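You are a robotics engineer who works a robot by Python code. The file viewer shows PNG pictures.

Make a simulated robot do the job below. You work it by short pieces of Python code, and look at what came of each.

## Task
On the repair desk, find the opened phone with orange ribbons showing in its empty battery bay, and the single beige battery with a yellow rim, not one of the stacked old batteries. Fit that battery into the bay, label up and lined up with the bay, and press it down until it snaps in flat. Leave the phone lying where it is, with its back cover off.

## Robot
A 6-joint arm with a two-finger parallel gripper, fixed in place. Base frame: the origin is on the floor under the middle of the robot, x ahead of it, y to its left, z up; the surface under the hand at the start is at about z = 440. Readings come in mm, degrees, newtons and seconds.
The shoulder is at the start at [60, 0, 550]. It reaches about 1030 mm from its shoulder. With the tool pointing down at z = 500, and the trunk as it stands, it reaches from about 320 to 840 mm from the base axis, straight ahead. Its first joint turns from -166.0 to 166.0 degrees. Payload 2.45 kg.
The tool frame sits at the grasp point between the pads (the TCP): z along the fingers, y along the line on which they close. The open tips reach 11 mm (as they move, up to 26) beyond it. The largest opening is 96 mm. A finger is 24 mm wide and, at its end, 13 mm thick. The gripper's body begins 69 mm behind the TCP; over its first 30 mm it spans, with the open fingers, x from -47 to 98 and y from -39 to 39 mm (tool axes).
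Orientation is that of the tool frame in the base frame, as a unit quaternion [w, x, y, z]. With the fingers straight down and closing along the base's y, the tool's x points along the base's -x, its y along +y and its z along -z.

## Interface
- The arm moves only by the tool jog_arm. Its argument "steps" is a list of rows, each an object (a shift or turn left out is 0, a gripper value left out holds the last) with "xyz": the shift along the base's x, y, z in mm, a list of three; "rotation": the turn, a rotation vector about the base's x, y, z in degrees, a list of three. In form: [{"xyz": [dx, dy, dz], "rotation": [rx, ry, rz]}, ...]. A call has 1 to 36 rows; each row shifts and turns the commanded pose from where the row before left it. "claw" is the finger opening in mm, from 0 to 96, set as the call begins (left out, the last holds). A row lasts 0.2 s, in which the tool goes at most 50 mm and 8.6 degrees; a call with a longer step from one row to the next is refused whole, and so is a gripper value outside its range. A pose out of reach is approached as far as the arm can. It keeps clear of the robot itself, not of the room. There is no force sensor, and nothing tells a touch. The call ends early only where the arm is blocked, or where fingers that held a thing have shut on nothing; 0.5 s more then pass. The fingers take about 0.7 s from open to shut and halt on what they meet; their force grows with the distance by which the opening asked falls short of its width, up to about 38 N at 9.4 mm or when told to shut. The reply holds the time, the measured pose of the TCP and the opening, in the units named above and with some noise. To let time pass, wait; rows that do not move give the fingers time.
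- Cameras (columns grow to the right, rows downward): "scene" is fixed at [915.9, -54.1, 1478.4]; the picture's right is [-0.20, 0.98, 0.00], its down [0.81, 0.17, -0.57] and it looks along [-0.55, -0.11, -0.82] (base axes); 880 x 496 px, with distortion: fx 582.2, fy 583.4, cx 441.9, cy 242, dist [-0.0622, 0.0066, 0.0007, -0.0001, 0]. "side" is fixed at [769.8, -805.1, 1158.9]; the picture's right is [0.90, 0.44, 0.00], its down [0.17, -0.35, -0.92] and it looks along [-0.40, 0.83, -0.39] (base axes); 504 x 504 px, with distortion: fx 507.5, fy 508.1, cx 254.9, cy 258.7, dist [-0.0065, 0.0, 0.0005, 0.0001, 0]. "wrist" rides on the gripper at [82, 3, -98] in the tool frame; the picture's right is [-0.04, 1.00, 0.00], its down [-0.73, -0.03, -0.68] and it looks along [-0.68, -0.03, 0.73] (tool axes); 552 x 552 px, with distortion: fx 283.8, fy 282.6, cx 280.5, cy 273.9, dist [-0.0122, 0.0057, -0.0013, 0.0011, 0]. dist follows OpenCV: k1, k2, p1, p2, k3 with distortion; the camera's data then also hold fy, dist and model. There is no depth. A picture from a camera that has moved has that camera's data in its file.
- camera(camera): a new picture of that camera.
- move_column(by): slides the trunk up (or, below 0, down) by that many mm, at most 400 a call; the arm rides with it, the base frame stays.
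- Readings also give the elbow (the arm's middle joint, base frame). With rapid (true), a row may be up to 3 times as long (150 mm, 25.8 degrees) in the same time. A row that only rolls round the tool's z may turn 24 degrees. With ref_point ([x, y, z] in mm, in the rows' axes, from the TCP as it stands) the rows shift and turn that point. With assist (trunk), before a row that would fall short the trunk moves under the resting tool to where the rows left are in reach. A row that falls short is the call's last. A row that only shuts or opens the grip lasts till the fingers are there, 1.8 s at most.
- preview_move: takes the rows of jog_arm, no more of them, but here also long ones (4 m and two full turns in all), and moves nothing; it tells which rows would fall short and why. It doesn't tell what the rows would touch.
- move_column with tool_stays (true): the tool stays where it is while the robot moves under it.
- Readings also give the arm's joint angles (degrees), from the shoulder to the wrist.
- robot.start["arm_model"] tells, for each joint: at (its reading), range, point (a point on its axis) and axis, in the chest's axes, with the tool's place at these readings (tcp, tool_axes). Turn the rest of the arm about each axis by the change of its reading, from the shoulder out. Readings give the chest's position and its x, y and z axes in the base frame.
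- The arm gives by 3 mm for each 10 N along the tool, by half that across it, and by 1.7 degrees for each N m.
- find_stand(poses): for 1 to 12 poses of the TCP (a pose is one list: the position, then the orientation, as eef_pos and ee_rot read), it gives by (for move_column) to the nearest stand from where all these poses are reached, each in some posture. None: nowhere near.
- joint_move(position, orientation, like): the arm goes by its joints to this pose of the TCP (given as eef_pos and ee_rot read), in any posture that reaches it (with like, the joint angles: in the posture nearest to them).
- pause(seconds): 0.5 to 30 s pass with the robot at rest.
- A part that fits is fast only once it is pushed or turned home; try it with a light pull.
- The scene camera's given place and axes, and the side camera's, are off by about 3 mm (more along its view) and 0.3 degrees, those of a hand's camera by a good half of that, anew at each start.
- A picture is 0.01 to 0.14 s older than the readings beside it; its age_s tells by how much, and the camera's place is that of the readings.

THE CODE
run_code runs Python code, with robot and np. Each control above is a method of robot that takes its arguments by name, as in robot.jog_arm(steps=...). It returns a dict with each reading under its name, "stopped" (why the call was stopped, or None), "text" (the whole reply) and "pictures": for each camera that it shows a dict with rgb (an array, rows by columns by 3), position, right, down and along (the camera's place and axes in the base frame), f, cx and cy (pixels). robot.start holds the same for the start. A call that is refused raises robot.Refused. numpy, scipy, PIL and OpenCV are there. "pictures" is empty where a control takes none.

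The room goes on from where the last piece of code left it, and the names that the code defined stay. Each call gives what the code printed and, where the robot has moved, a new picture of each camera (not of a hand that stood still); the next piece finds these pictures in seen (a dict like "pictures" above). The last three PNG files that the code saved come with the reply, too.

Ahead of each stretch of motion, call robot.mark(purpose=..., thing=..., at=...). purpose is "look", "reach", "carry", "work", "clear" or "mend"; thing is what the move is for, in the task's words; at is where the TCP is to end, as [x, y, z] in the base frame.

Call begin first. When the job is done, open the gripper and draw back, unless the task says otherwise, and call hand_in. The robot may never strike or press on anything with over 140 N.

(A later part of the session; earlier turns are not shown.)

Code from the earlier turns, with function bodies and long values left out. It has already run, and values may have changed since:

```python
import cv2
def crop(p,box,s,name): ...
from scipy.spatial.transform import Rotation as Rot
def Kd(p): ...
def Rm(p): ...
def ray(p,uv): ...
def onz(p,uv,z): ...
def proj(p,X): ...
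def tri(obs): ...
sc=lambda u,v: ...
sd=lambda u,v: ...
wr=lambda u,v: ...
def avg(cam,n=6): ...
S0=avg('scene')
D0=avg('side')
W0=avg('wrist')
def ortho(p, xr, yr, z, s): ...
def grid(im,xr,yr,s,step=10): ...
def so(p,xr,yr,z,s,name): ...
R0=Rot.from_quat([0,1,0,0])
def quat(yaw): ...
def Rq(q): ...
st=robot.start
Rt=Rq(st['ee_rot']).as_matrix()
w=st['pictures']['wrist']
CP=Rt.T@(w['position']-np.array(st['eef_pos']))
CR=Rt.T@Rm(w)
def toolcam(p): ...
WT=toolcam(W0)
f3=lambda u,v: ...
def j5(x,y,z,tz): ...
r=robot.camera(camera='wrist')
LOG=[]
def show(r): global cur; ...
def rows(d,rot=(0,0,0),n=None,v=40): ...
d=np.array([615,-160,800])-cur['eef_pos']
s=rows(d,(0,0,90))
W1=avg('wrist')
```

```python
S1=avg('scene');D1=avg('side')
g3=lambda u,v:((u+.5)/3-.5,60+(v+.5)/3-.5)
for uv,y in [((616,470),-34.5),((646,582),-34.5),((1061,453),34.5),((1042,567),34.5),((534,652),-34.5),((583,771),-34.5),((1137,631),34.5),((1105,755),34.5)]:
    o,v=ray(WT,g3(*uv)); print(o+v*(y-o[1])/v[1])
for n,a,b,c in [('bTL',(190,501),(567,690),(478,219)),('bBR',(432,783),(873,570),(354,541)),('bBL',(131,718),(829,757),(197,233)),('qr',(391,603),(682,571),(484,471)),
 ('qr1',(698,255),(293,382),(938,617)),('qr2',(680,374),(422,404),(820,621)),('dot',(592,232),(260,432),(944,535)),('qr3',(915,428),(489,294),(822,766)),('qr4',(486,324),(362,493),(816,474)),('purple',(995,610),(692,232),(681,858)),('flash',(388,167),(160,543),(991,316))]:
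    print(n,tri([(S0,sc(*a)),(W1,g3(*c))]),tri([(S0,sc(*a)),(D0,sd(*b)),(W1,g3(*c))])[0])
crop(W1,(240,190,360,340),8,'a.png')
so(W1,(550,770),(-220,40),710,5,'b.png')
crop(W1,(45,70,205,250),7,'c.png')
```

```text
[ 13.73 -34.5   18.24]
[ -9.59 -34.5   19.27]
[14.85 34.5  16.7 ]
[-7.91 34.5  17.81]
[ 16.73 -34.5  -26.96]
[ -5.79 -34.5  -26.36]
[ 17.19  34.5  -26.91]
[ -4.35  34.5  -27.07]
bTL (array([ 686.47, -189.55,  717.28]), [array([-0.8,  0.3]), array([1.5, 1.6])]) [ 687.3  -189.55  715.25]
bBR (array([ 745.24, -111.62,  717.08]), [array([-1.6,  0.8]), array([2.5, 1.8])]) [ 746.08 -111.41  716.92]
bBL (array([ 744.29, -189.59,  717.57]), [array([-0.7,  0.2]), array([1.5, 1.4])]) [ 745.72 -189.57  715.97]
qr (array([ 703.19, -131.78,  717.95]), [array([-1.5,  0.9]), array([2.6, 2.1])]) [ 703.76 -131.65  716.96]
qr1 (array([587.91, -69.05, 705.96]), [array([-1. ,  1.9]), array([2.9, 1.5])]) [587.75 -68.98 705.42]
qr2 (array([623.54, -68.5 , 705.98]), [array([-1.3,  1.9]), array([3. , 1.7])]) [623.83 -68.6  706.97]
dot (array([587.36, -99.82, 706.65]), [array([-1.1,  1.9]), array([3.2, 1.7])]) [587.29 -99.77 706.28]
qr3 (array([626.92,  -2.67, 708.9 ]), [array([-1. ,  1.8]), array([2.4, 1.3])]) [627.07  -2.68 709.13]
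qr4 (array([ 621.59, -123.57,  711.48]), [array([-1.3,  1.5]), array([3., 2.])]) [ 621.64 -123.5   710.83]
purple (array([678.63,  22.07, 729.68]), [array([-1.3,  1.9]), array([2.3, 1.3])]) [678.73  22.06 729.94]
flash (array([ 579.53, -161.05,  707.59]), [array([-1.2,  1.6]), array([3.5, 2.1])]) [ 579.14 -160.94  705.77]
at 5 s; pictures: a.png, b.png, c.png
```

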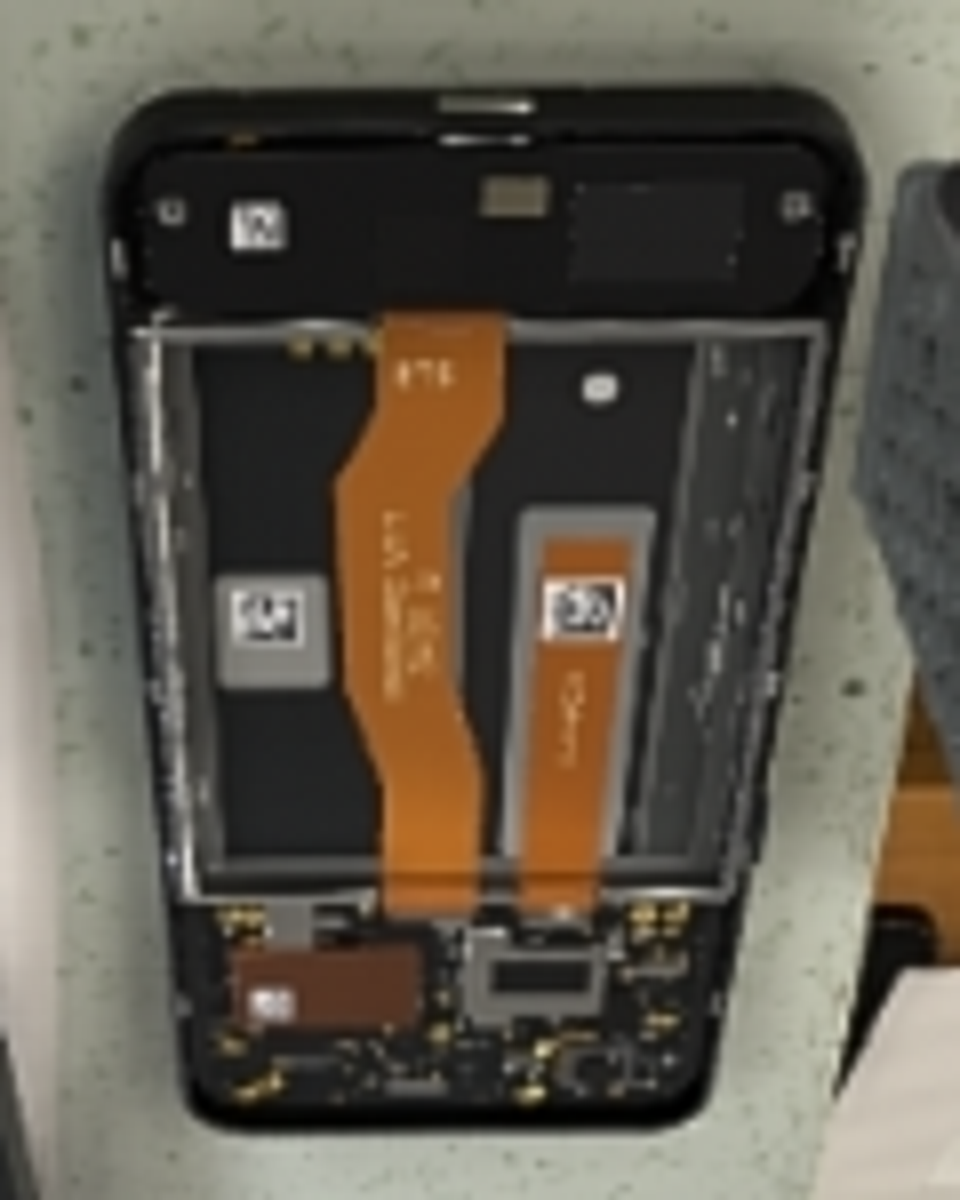

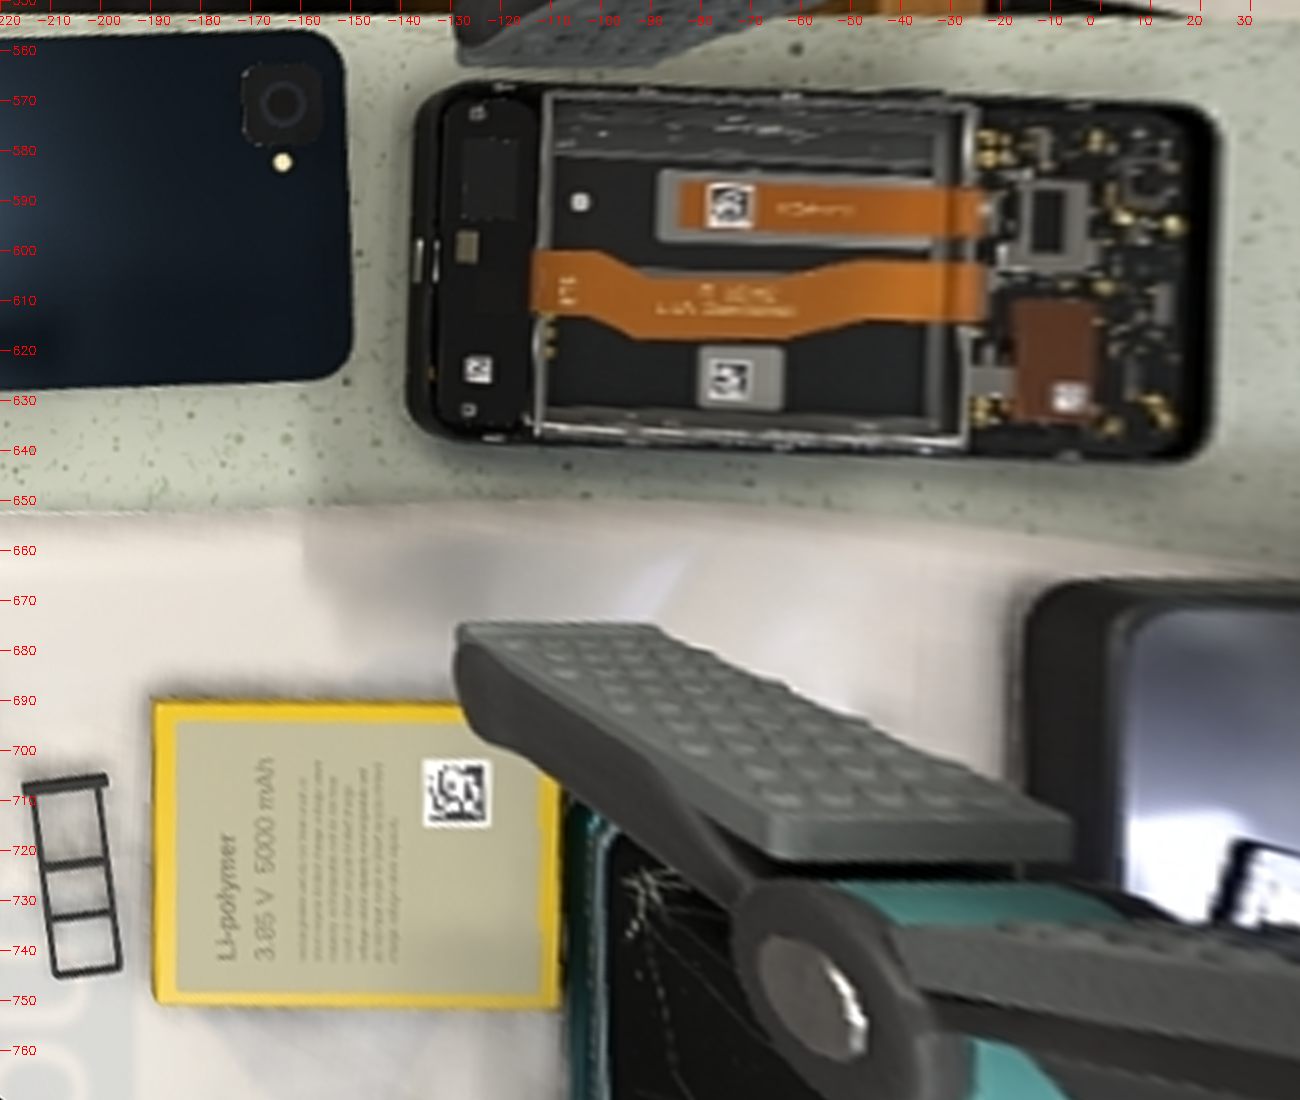

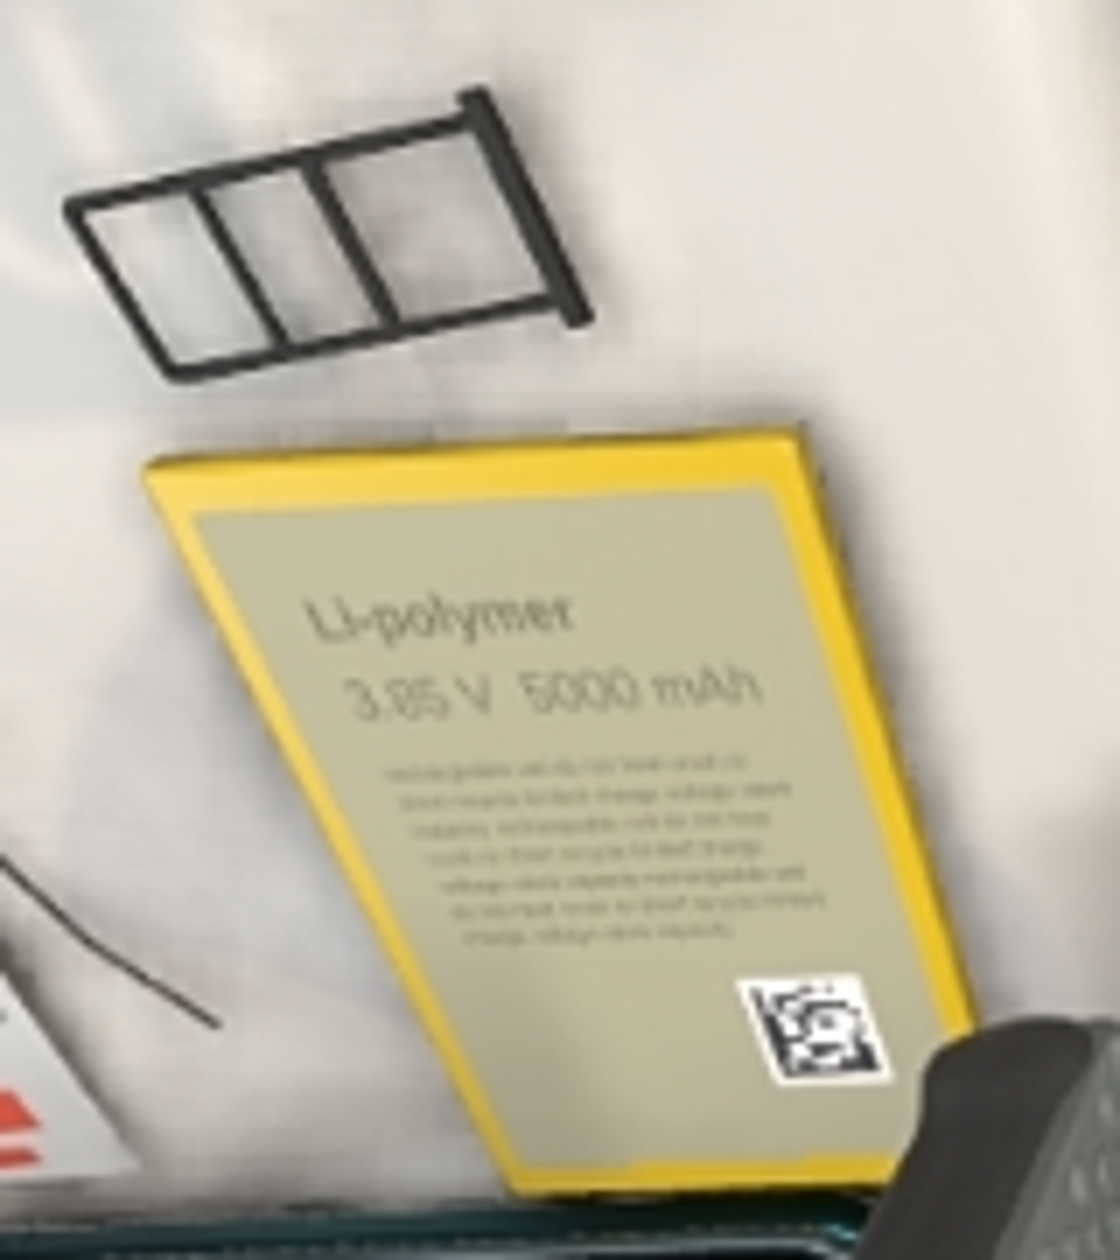

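```python
cmd=np.array([615.6,-159.2,800.0])
def go(t,rot=(0,0,0),n=None,claw=None,v=40):
    global cmd
    s=rows(np.array(t)-cmd,rot,n,v)
    kw={} if claw is None else {'claw':claw}
    r=robot.jog_arm(steps=s,**kw); cmd=np.array(t,float); show(r); return r
def snap():
    a,b,c=avg('scene'),avg('side'),avg('wrist'); c['r']=cur; c['cmd']=cmd.copy(); return a,b,c
go([716.5,-151,760],n=6)
S2,D2,W2=snap()
crop(W2,(130,90,430,390),4,'a.png')
crop(D2,(370,300,470,420),9,'b.png')
crop(S2,(330,370,470,496),7,'c.png')
```

```text
t 6.8 pos [717.3, -151.3, 760.0] eul [89.84  0.24 -0.08] grip 69.1 stop None j [13.0, 39.2, 0.0, 45.8, 0.2, 94.9, -102.9] [-0.5, 0.5, 610.0]
at 7 s; pictures: scene, wrist, side, a.png, b.png, c.png
```

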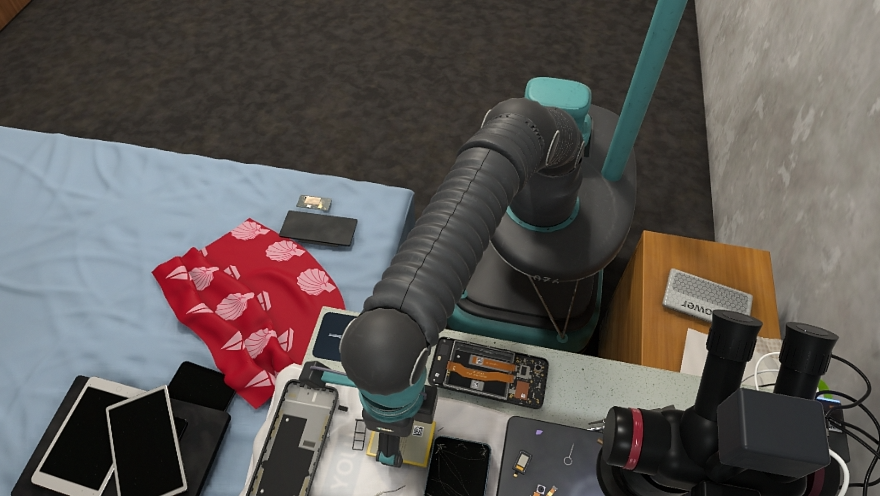

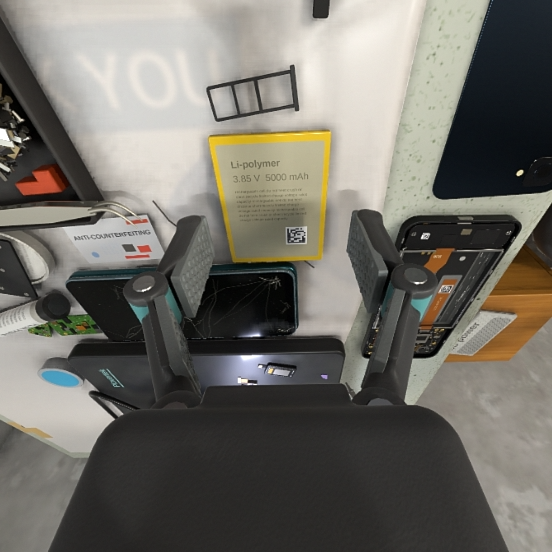

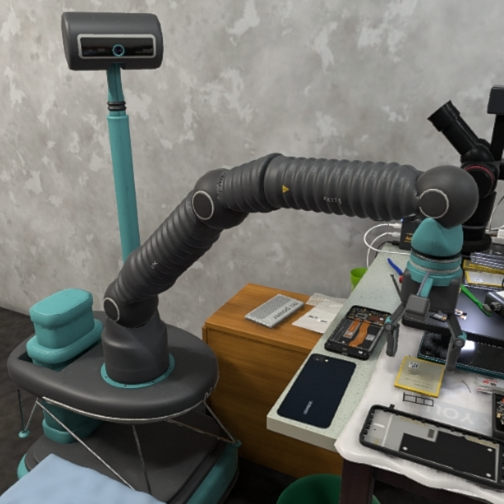

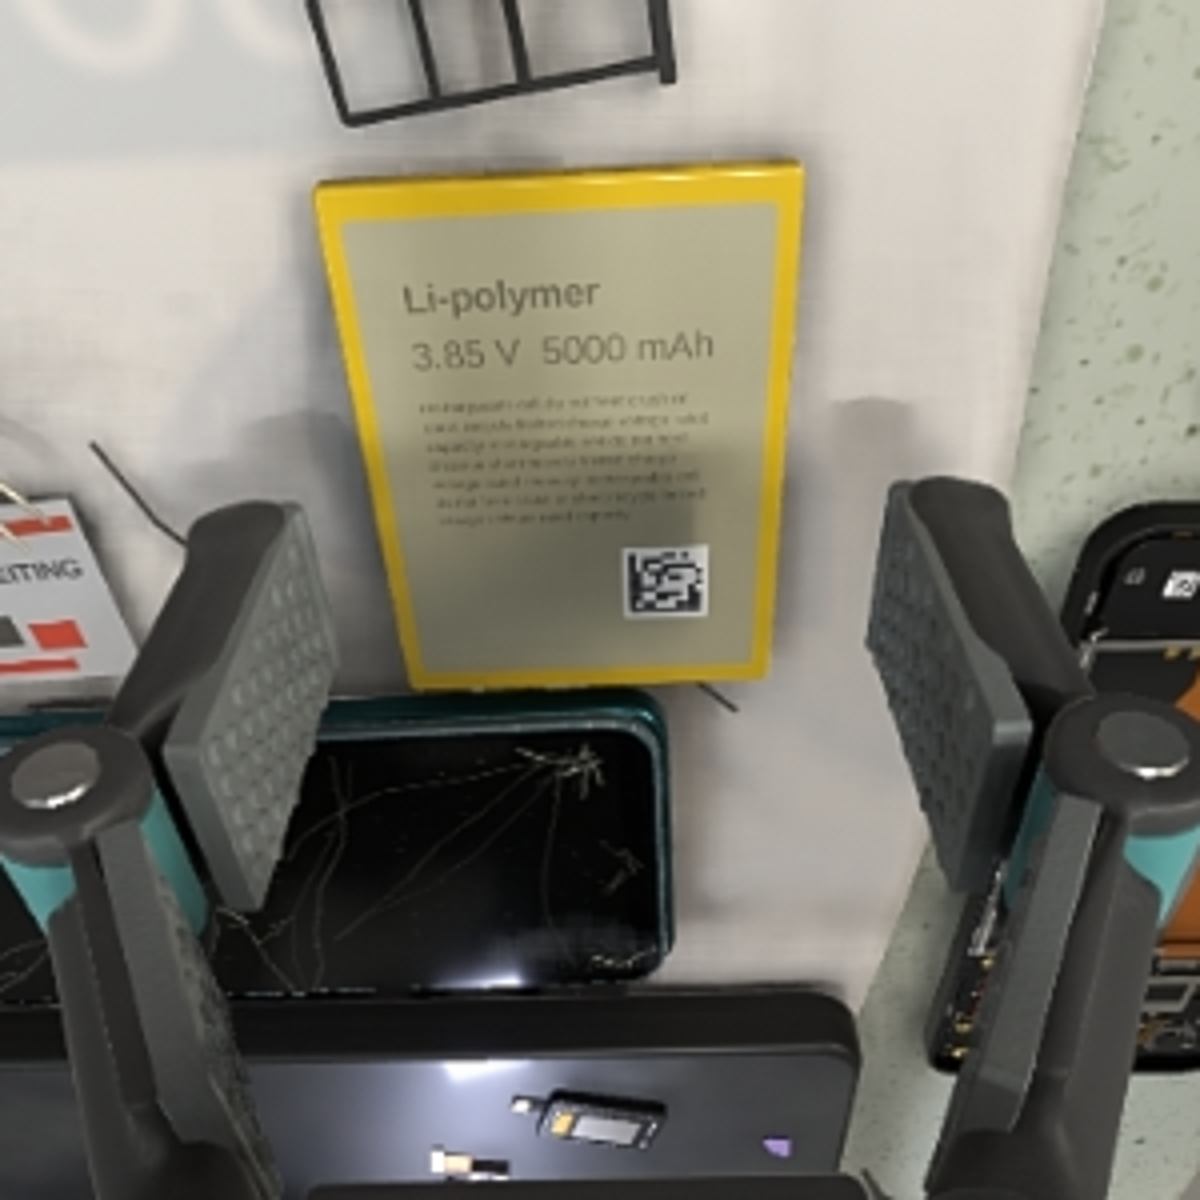

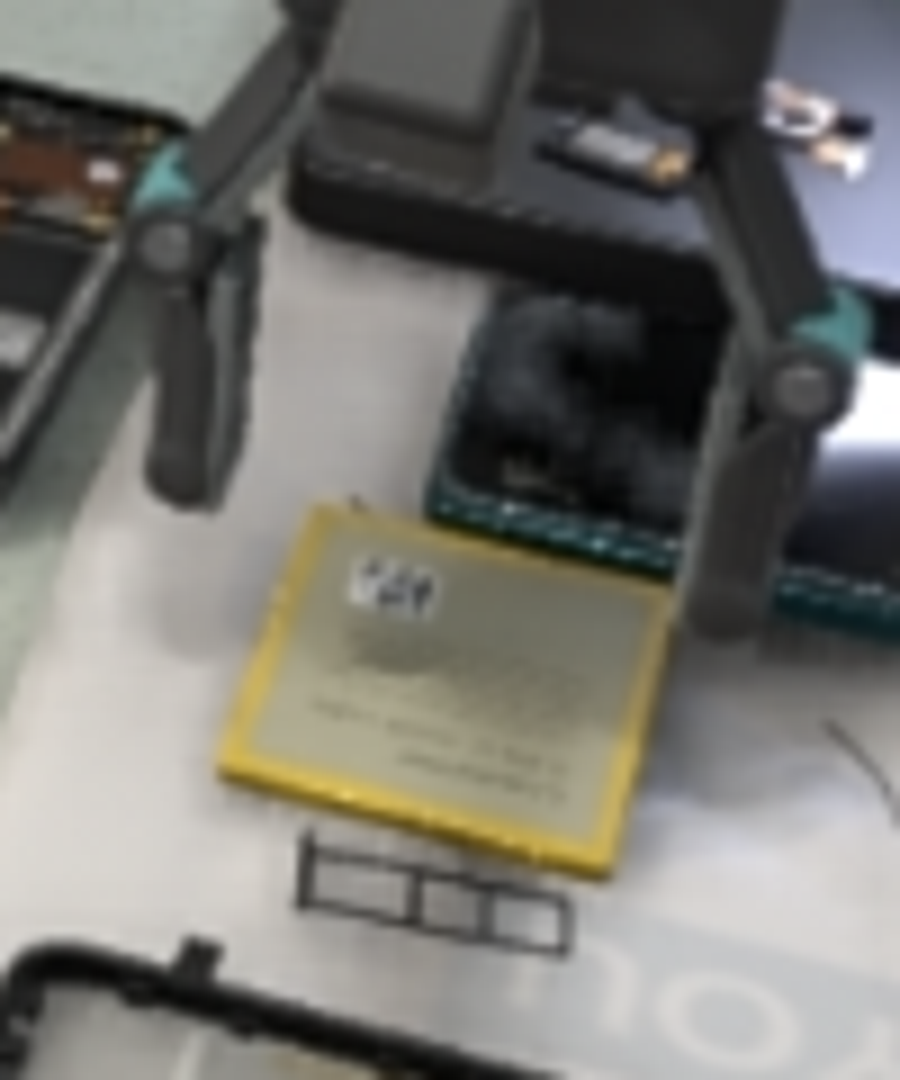

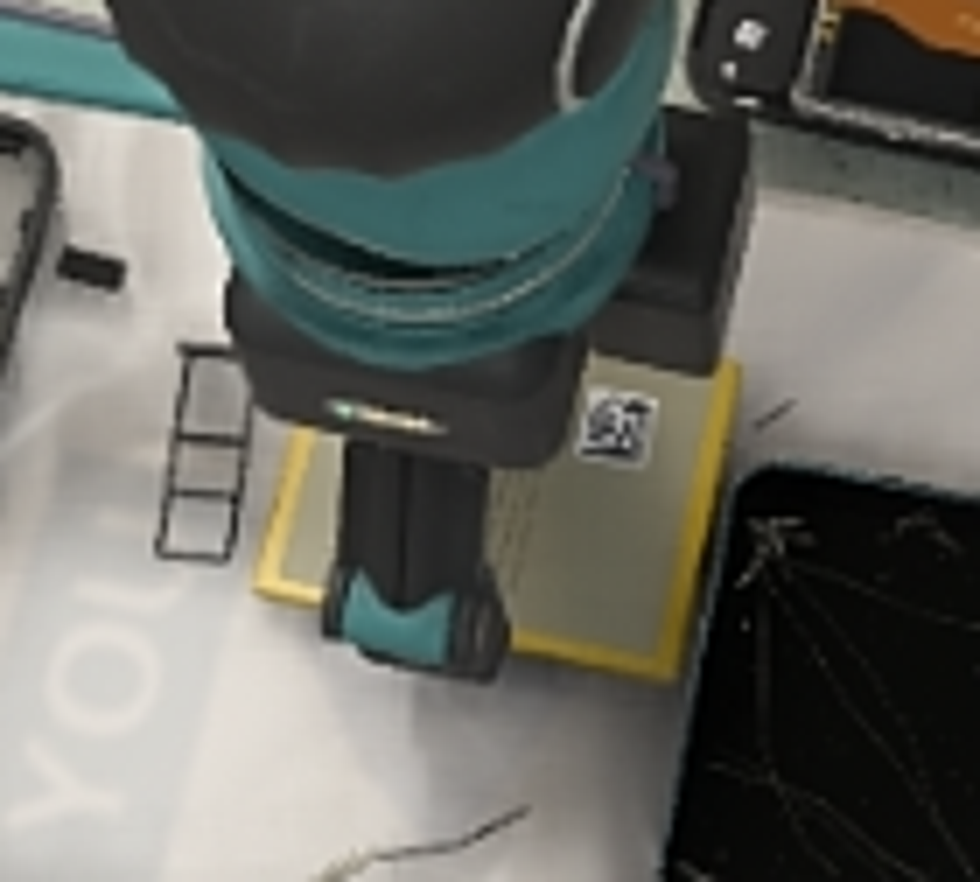

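```python
from scipy.optimize import least_squares
from scipy.ndimage import gaussian_filter
h4=lambda u,v:(130+(u+.5)/4-.5,90+(v+.5)/4-.5)
d9=lambda u,v:(370+(u+.5)/9-.5,300+(v+.5)/9-.5)
V={'S':S0,'D':D0,'W1':W1,'W2':W2}
def patch(p,c,z,hw,s=5,bl=0.6):
    im=ortho(p,(c[0]-hw,c[0]+hw+1e-3),(c[1]-hw,c[1]+hw+1e-3),z,s).astype(np.float32)
    g=im@np.array([.3,.5,.2],np.float32)
    return gaussian_filter(g,bl*s)
def match(pr,uvr,p,uv,z,hw=8,sr=4,bl=0.7):
    s=5
    a=patch(pr,onz(pr,uvr,z),z,hw,s,bl); c=onz(p,uv,z); b=patch(p,c,z,hw+sr,s,bl)
    m=cv2.matchTemplate(b,a,cv2.TM_CCOEFF_NORMED); i,j=np.unravel_index(m.argmax(),m.shape)
    if min(i,j)==0 or i==m.shape[0]-1 or j==m.shape[1]-1: return None,0
    di=.5*(m[i-1,j]-m[i+1,j])/(m[i-1,j]-2*m[i,j]+m[i+1,j]); dj=.5*(m[i,j-1]-m[i,j+1])/(m[i,j-1]-2*m[i,j]+m[i,j+1])
    return proj(p,c+[(i+di)/s-sr,(j+dj)/s-sr,0])[0],m[i,j]
F={'bqr':(g3(484,471),716.5,9),'btxt':(g3(345,312),716.5,13),'bc1':(g3(467,237),716.5,3),'bc2':(g3(218,250),716.5,3),'bc3':(g3(361,530),716.5,3),
'qr1':(g3(938,617),706,8),'qr2':(g3(820,621),706,7),'dot':(g3(944,535),706,4),'qr3':(g3(822,766),710,5),'qr4':(g3(816,474),711,5),'purple':(g3(681,858),730,7),'flash':(g3(991,316),705,4),
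'sim':(g3(275,135),712,12),'red':(g3(115,505),712,8),'wire':(g3(160,425),711,8),'rib':(g3(876,560),706,9)}
OBS={}
for n,(uv,z,hw) in F.items():
    X=onz(W1,uv,z); OBS[n]={'W1':np.array(uv)}; out=[]
    for k,off in [('S',[-3,3,0]),('D',[0,0,0]),('W2',[0,0,0])]:
        u,sc_=match(W1,uv,V[k],proj(V[k],X+off)[0],z,hw,5)
        if sc_>0.8: OBS[n][k]=u
        out.append((k,round(float(sc_),2),None if u is None else (onz(V[k],u,z)-X)[:2]))
    print(n,X,out)
crop(W2,(120,200,230,330),9,'a.png');crop(W2,(335,195,445,325),9,'b.png');crop(D1,(305,270,400,345),12,'c.png')
```

```text
bqr [ 705.26 -132.73  716.5 ] [('S', 0.9, array([-3.39,  2.09])), ('D', 0.72, array([-0.55,  0.58])), ('W2', 0.73, array([1.11, 0.62]))]
btxt [ 722.4  -173.01  716.5 ] [('S', 0.91, array([-2.6,  1.7])), ('D', 0.9, array([ 0.13, -0.46])), ('W2', 0.7, array([1.75, 0.67]))]
bc1 [ 690.75 -186.98  716.5 ] [('S', 0.0, None), ('D', 0.72, array([4.71, 3.29])), ('W2', 0.98, array([1.8, 1.8]))]
bc2 [ 743.03 -186.71  716.5 ] [('S', 0.97, array([-2.31,  1.82])), ('D', 0.0, None), ('W2', 0.0, None)]
bc3 [ 743.5  -116.47  716.5 ] [('S', 0.7, array([-6.39,  6.62])), ('D', 0.0, None), ('W2', 0.91, array([ 0.82, -0.15]))]
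qr1 [590.63 -70.97 706.  ] [('S', 0.9, array([-5.95,  2.25])), ('D', 0.9, array([-2.72,  2.2 ])), ('W2', 0.98, array([0.79, 0.46]))]
qr2 [626.12 -70.75 706.  ] [('S', 0.97, array([-5.14,  2.75])), ('D', 0.94, array([-1.95,  2.22])), ('W2', 0.0, None)]
dot [ 590.02 -101.18  706.  ] [('S', 0.99, array([-5.84,  2.28])), ('D', 0.83, array([-2.55,  1.03])), ('W2', 0.99, array([0.88, 0.51]))]
qr3 [629.21  -6.29 710.  ] [('S', 0.98, array([-4.77,  4.72])), ('D', 0.95, array([-2.03,  2.11])), ('W2', 0.27, array([-2.49, -0.04]))]
qr4 [ 623.78 -125.14  711.  ] [('S', 0.98, array([-4.97,  2.39])), ('D', 0.93, array([-1.51,  0.43])), ('W2', 1.0, array([1.41, 0.4 ]))]
purple [680.53  18.98 730.  ] [('S', 0.96, array([-4.42,  4.37])), ('D', 0.9, array([-1.7 ,  3.38])), ('W2', 0.95, array([0.64, 0.2 ]))]
flash [ 581.61 -161.56  705.  ] [('S', 0.98, array([-5.83,  1.33])), ('D', 0.91, array([-2.66,  0.75])), ('W2', 1.0, array([0.96, 0.52]))]
sim [ 723.6  -205.72  712.  ] [('S', 0.93, array([-2.98,  0.91])), ('D', 0.79, array([-0.14, -0.09])), ('W2', 0.93, array([1.44, 0.66]))]
red [ 808.54 -123.84  712.  ] [('S', 0.0, None), ('D', 0.83, array([0.22, 1.58])), ('W2', 0.98, array([0.73, 0.78]))]
wire [ 783.7  -145.55  711.  ] [('S', 0.72, array([-5.58,  5.26])), ('D', 0.82, array([ 1.19, -1.02])), ('W2', 0.88, array([ 1.85, -1.62]))]
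rib [608.9  -93.24 706.  ] [('S', 0.99, array([-5.42,  2.53])), ('D', 0.97, array([-2.16,  2.37])), ('W2', 0.74, array([ 0.42, -0.23]))]
at 7 s; pictures: a.png, b.png, c.png
```

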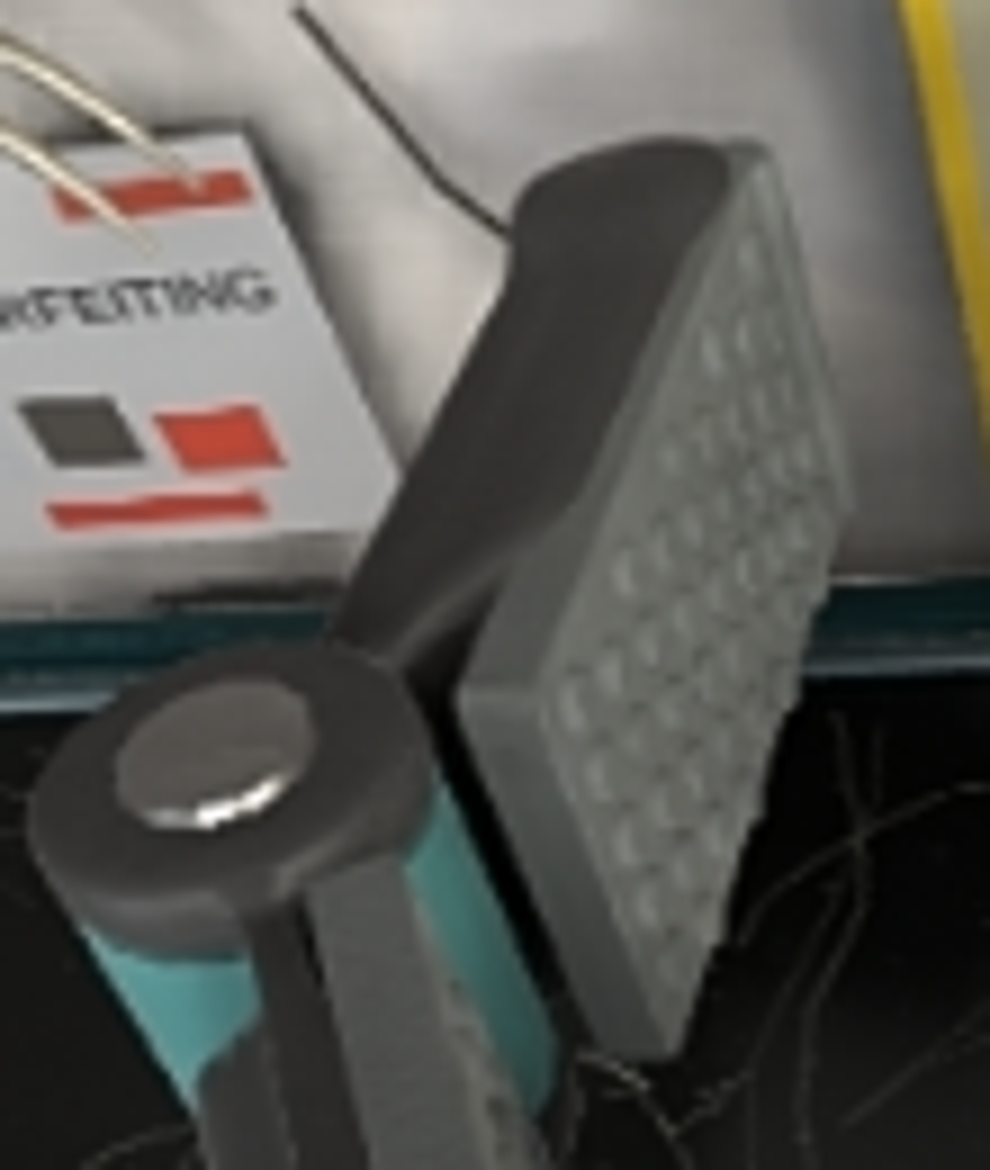

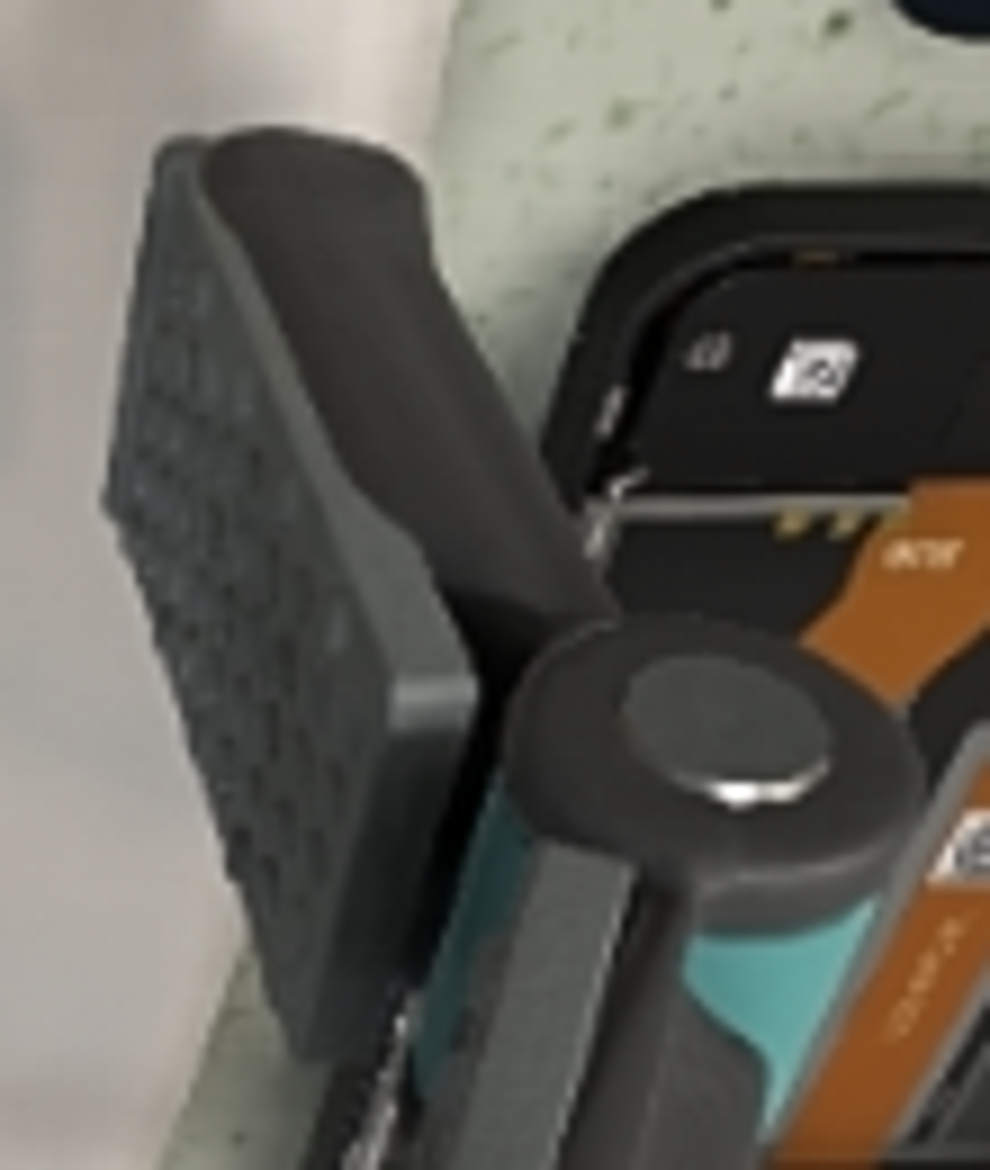

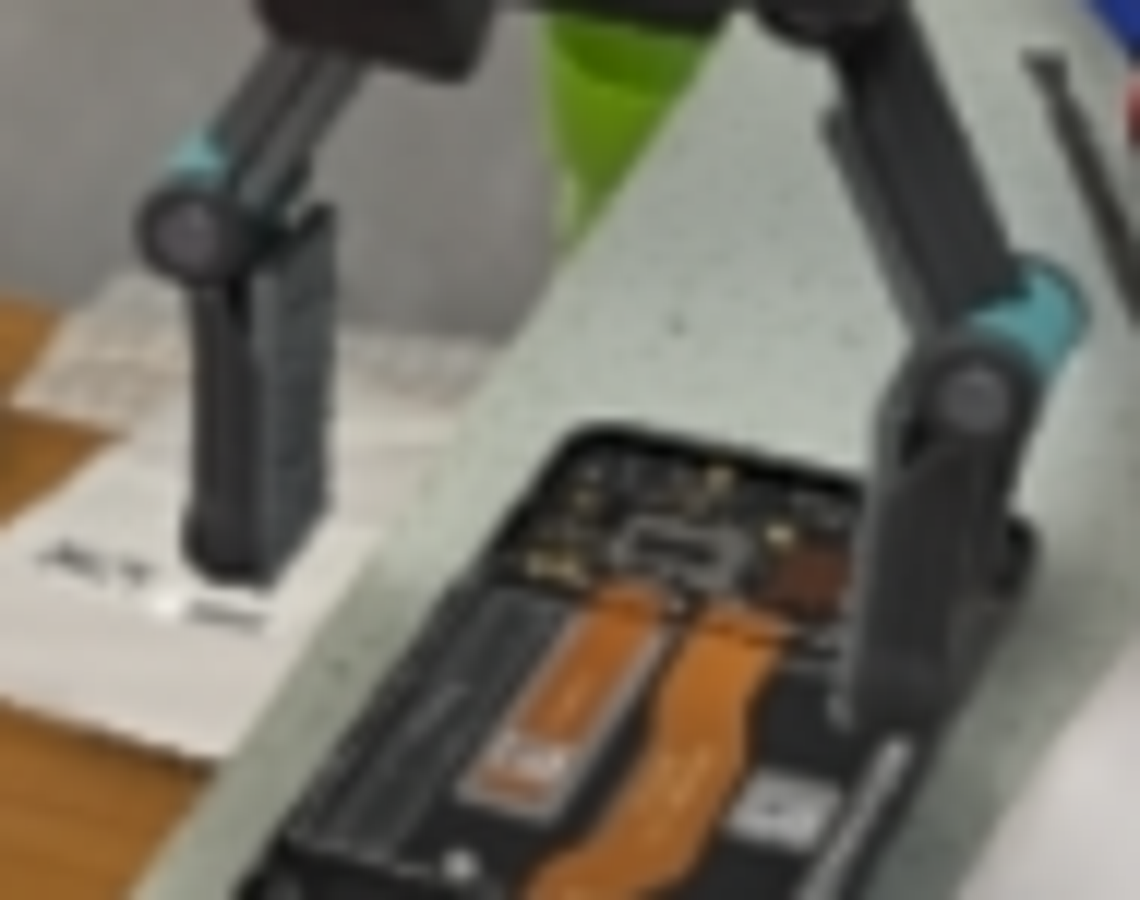

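```python
from scipy.ndimage import map_coordinates
def cp(ox,oy,s): return lambda u,v:np.array((ox+(u+.5)/s-.5,oy+(v+.5)/s-.5))
def samp(p,X):
    uv=proj(p,X.reshape(-1,3)); return np.stack([map_coordinates(p['rgbf'][...,c],[uv[:,1],uv[:,0]],order=3) for c in range(3)],-1).reshape(X.shape)
def label_corners(p,c,z,hx=26.3,hy=35.5,yaw=0,rng=2.0,seg=None,it=3,verbose=False):
    # inner edge of the yellow rim
    R=Rot.from_euler('z',yaw,degrees=True).as_matrix()[:2,:2]
    C=np.array([[-hx,-hy],[hx,-hy],[hx,hy],[-hx,hy]])@R.T+c
    for _ in range(it):
        L=[]
        for i in range(4):
            a,b=C[i],C[(i+1)%4]; t=(b-a)/np.linalg.norm(b-a); nn=np.array([t[1],-t[0]])
            ss=np.linspace(.08,.92,40) if seg is None or i not in seg else seg[i]
            ds=np.linspace(-rng,rng,41)
            G=a+(b-a)*ss[:,None,None]+nn*ds[None,:,None]
            I=samp(p,np.concatenate([G,np.full(G.shape[:2]+(1,),z)],-1))
            y=1-I[...,2]/(I[...,0]*.5+I[...,1]*.5+1e-6)
            pts=[]
            for k in range(len(ss)):
                lo,hi=y[k,:4].mean(),y[k].max()
                if hi-lo<0.12: continue
                th=(lo+hi)/2; j=np.argmax(y[k]>th)
                if j==0: continue
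                pts.append((ss[k],ds[j-1]+(ds[1]-ds[0])*(th-y[k,j-1])/(y[k,j]-y[k,j-1])))
            pts=np.array(pts); co=np.polyfit(pts[:,0],pts[:,1],1); e=pts[:,1]-np.polyval(co,pts[:,0]); m=abs(e)<2*e.std()+.02; co=np.polyfit(pts[m,0],pts[m,1],1)
            L.append(np.cross(np.r_[a+nn*co[1],1],np.r_[b+nn*(co[0]+co[1]),1]))
        C=np.array([(lambda x:x[:2]/x[2])(np.cross(L[i-1],L[i])) for i in range(4)])
    return C,proj(p,np.c_[C,[z]*4])
for n in ['bc1','bc2','bc3','wire']: OBS.pop(n,None)
for k,c,seg in [('S',(714.3,-149.5),None),('D',(716.7,-151),None),('W1',(717,-151.5),{2:np.linspace(.08,.8,30),3:np.linspace(.3,.92,30)}),('W2',(718.5,-151),None)]:
    C,uv=label_corners(V[k],np.array(c),716.5,seg=seg,rng=2.5 if k in 'SD' else 2); print(k,C.ravel())
    for i in range(4): OBS.setdefault('L%d'%i,{})[k]=uv[i]
a_=cp(120,200,9);b_=cp(335,195,9);c_=cp(305,270,12);d_=cp(370,300,9)
GO=[('cap',1,-1,'W',a_(216,747),.5),('cap',1,1,'W',b_(725,725),.5),('tip',1,-1,'W',a_(768,143),.7),('tip',-1,-1,'W',a_(856,505),.7),('tip',1,1,'W',b_(158,145),.7),('tip',-1,1,'W',b_(101,503),.7),
('base',1,-1,'W',a_(535,700),1),('base',-1,-1,'W',a_(678,1055),1),('base',1,1,'W',b_(388,697),1),('base',-1,1,'W',b_(292,1060),1),
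('cap',1,1,('D','W1'),c_(187,233),.3),('cap',1,-1,('D','W1'),c_(974,398),.3),('tip',1,1,('D','W1'),c_(272,590),.5),('tip',-1,1,('D','W1'),c_(330,505),.7),
('cap',1,1,('D','W2'),d_(166,245),.3),('cap',1,-1,('D','W2'),d_(800,387),.3),('tip',1,1,('D','W2'),d_(217,513),.5)]
G0={'cap':[15,50,-27],'tip':[12,35.5,21.5],'base':[12,36,-24]}
def mk(p,pos,R):
    q=dict(p); q['position']=pos; q['right'],q['down'],q['along']=R.T; return q
rv=lambda v:Rot.from_rotvec(np.radians(v)).as_matrix()
def nominal():
    cps=[];crs=[]
    for k in V:
        if k[0]=='W':
            r=V[k]['r']; Rt=Rq(r['ee_rot']).as_matrix(); cps.append(Rt.T@(V[k]['position']-np.array(r['eef_pos']))); crs.append(Rt.T@Rm(V[k]))
    return np.array(cps),Rot.from_matrix(crs)
cps,crs=nominal(); print(CP,cps,(crs*Rot.from_matrix(CR).inv()).as_rotvec(degrees=True))
```

```text
S [ 689.   -184.82  740.76 -184.53  740.7  -114.76  688.74 -114.5 ]
D [ 691.84 -186.57  743.64 -186.81  743.53 -113.43  691.98 -117.17]
W1 [ 691.08 -186.93  743.43 -186.83  744.09 -116.24  691.63 -116.79]
W2 [ 692.62 -186.3   745.23 -186.2   745.29 -115.83  692.66 -115.68]
[ 82.41   3.74 -98.64] [[ 81.53   3.79 -98.54]
 [ 79.9    5.63 -98.15]] [[ 0.08 -0.31 -0.02]
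 [ 0.06 -0.15 -0.05]]
at 7 s; pictures: none, as the robot has not moved
```

```python
am=robot.start['arm_model']
def fk(j,chest):
    T=np.eye(4)
    for a0,a,pt,ax in zip(am['at'],j,am['point'],am['axis']):
        if np.linalg.norm(ax)<.5: continue
        R=rv(np.array(ax)/np.linalg.norm(ax)*(a-a0)); M=np.eye(4); M[:3,:3]=R; M[:3,3]=pt-R@np.array(pt); T=T@M
    return T[:3,:3]@np.array(am['tcp'])+T[:3,3]+chest, T[:3,:3]@np.array(am['tool_axes']).T
def fromcam(p,CP_=np.array([82,3.3,-98.3])):
    Rt=Rm(p)@CR.T; return p['position']-Rt@CP_,(Rot.from_matrix(Rt)*R0.inv()).as_euler('zxy',degrees=True)
for r in [robot.start]+LOG:
    p,R=fk(r['joint angles'],[0,0,550 if r is robot.start else 610])
    print(r['eef_pos'],(Rq(r['ee_rot'])*R0.inv()).as_euler('zxy',degrees=True),'fk',p,(Rot.from_matrix(R)*R0.inv()).as_euler('zxy',degrees=True), fromcam(r['pictures']['wrist']) if 'wrist' in r['pictures'] else None)
print(fromcam(W1),fromcam(W2),fromcam(seen['wrist']))
print([fromcam(robot.camera(camera='wrist')['pictures']['wrist']) for i in range(3)])
print(LOG[-1]['text'])
```

```text
[269.9, -360.8, 938.3] [-0.11 -0.11 -0.23] fk [ 268.99 -360.41  937.74] [ 0.   -0.08 -0.05] (array([ 269.49, -360.36,  938.64]), array([-0.11, -0.11, -0.23]))
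[268.4, -361.2, 997.9] [-0.11 -0.11 -0.23] fk [ 269.17 -360.71  997.17] [ 0.   -0.08 -0.05] None
[615.9, -158.8, 800.1] [89.84  0.16 -0.16] fk [ 615.48 -159.41  800.2 ] [89.9   0.17 -0.15] None
[717.3, -151.3, 760.0] [89.84  0.24 -0.08] fk [ 716.35 -150.63  758.87] [89.92  0.17 -0.14] None
(array([ 615.52, -157.8 ,  800.79]), array([89.85,  0.47, -0.24])) (array([ 715.01, -148.94,  760.07]), array([89.89,  0.39, -0.14])) (array([ 715.01, -148.94,  760.07]), array([89.89,  0.39, -0.14]))
[(array([ 715.01, -148.94,  760.07]), array([89.89,  0.39, -0.14])), (array([ 715.01, -148.94,  760.07]), array([89.89,  0.39, -0.14])), (array([ 715.01, -148.94,  760.07]), array([89.89,  0.39, -0.14]))]
time: 6.8
eef_pos: [717.3, -151.3, 760.0]
ee_rot: [0.002, -0.706, 0.708, 0.001]
grip_width: 69.1
joint angles: [13.0, 39.2, 0.0, 45.8, 0.2, 94.9, -102.9]
elbow: [345.3, -65.7, 906.1]
joints allow a turn about the tool's z of: [270.0, -70.0]
trunk travel left (down, up): [-145.0, 5.0]
chest position: [-0.5, 0.5, 610.0]
chest axes: [[1.0, 0.0, -0.0001], [0.0, 1.0, 0.0], [0.0001, 0.0, 1.0]]
at 7 s; pictures: none, as the robot has not moved
```

```python
W1['cmd']=np.array([615.6,-159.2,800.0])
def prior(w):
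    r=w['r']; p,R=fk(r['joint angles'],[0,0,610.2])
    Rr=Rot.from_matrix([R,Rq(r['ee_rot']).as_matrix()]).mean(weights=[.7,.3])
    return (p+np.array(r['eef_pos'])+w['cmd'])/3,Rr.as_matrix()
CP0=np.array([82,3.3,-98.3])
def bundle(verbose=True):
    ws=[k for k in V if k[0]=='W']; pri={k:prior(V[k]) for k in ws}
    names=[n for n in OBS if len(OBS[n])>1]
    X0=np.array([tri([(V[k],u) for k,u in OBS[n].items()])[0] for n in names])
    gn=list(G0); x0=np.r_[np.zeros(18+6*len(ws)),np.ravel([G0[g] for g in gn]),X0.ravel()]
    def un(x):
        C={};T={}
        for i,k in enumerate('SD'): C[k]=mk(V[k],V[k]['position']+x[6*i:6*i+3],rv(x[6*i+3:6*i+6])@Rm(V[k]))
        cp_=CP0+x[12:15]; cr=rv(x[15:18])@CR; C['W']=mk(W1,cp_,cr)
        for i,k in enumerate(ws):
            e=x[18+6*i:24+6*i]; p=pri[k][0]+e[:3]; R=rv(e[3:])@pri[k][1]; T[k]=(p,R); C[k]=mk(V[k],p+R@cp_,R@cr)
        o=18+6*len(ws); G=dict(zip(gn,x[o:o+3*len(gn)].reshape(-1,3))); X=dict(zip(names,x[o+3*len(gn):].reshape(-1,3)))
        return C,T,G,X
    def res(x,det=False):
        C,T,G,X=un(x); r=[x[:18]/np.array([3,3,3,.3,.3,.3]*2+[2,2,2,.2,.2,.2]),x[18:18+6*len(ws)]/np.array([.35,.35,.35,.07,.07,.07]*len(ws))]
        r.append([(G['tip'][0]-12)/.7,(G['tip'][1]-35.2)/.6,(G['tip'][2]-21)/1.5])
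        for k in V:
            ns=[n for n in names if k in OBS[n]]
            if not ns: continue
            e=proj(C[k],[X[n] for n in ns])-np.array([OBS[n][k] for n in ns]); r.append(e.ravel()/.25)
            if det: print(k,{n:tuple(map(float,a.round(1))) for n,a in zip(ns,e) if abs(a).max()>.35})
        for g,sx,sy,k,uv,sg in GO:
            Pt=G[g]*[sx,sy,1]
            e=(proj(C['W'],Pt) if k=='W' else proj(C[k[0]],T[k[1]][0]+T[k[1]][1]@Pt))[0]-uv; r.append(e/sg)
            if det and abs(e).max()>.6: print(g,sx,sy,k,e)
        return np.concatenate(r)
    s=least_squares(res,x0,loss='soft_l1',f_scale=1.5)
    C,T,G,X=un(s.x)
    if verbose:
        res(s.x,True); print(s.x[:18+6*len(ws)].reshape(-1,6)); print(G)
        for n in X: print(n,X[n])
    return C,T,G,X
OBS['L2'].pop('D',None)
C,T,G,X=bundle()
print(T['W2'][0],np.mean([X['L%d'%i] for i in range(4)],0))
```

```text
S {'L0': (-0.1, -0.8), 'L1': (-0.6, 0.2), 'L3': (0.4, -0.4)}
D {'L0': (-0.7, 0.1), 'L3': (-0.4, -0.7)}
W1 {}
W2 {'L1': (0.5, 0.1), 'L3': (-0.4, -0.5)}
tip -1 -1 W [ 0.38 -0.69]
[[ 1.4   0.52  0.12 -0.1  -0.36 -0.02]
 [ 0.85 -2.16 -0.59 -0.12 -0.11 -0.09]
 [-0.46  0.58  0.4   0.07 -0.05 -0.01]
 [ 0.38 -0.05  0.57  0.01 -0.03  0.02]
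 [-0.44  0.06 -0.55 -0.    0.   -0.02]]
{'cap': array([ 13.74,  47.28, -26.57]), 'tip': array([12.07, 34.9 , 20.66]), 'base': array([ 11.48,  36.23, -21.89])}
bqr [ 707.22 -131.69  712.34]
btxt [ 725.05 -172.58  711.91]
qr1 [590.29 -69.46 702.02]
qr2 [626.4  -68.88 701.78]
dot [589.57 -99.83 701.71]
qr3 [629.45  -2.15 704.65]
qr4 [ 624.07 -123.82  706.25]
purple [681.5   22.75 725.72]
flash [ 581.1  -161.33  700.93]
sim [ 726.13 -206.09  707.91]
red [ 811.61 -123.04  708.59]
rib [608.89 -91.71 701.87]
L0 [ 693.13 -186.71  711.83]
L1 [ 746.61 -186.67  712.15]
L2 [ 746.47 -115.48  712.96]
L3 [ 693.41 -115.21  712.14]
[ 716.27 -150.91  759.14] [ 719.9  -151.02  712.27]
at 7 s; pictures: none, as the robot has not moved
```

```python
robot.mark(purpose='reach',thing='beige battery with a yellow rim',at=[719.8,-151,732.5])
go([719.8,-151,732.5],rot=(-.1,.1,.05),n=5)
S3,D3,W3=snap()
crop(W3,(130,90,430,390),4,'a.png')
crop(D3,(370,300,470,420),9,'b.png')
```

```text
t 8.3 pos [720.4, -151.2, 731.9] eul [89.84  0.16 -0.16] grip 69.1 stop None j [12.9, 39.1, 0.0, 50.0, 0.2, 90.8, -102.9] [-0.4, 0.5, 610.0]
at 8 s; pictures: scene, wrist, side, a.png, b.png
```

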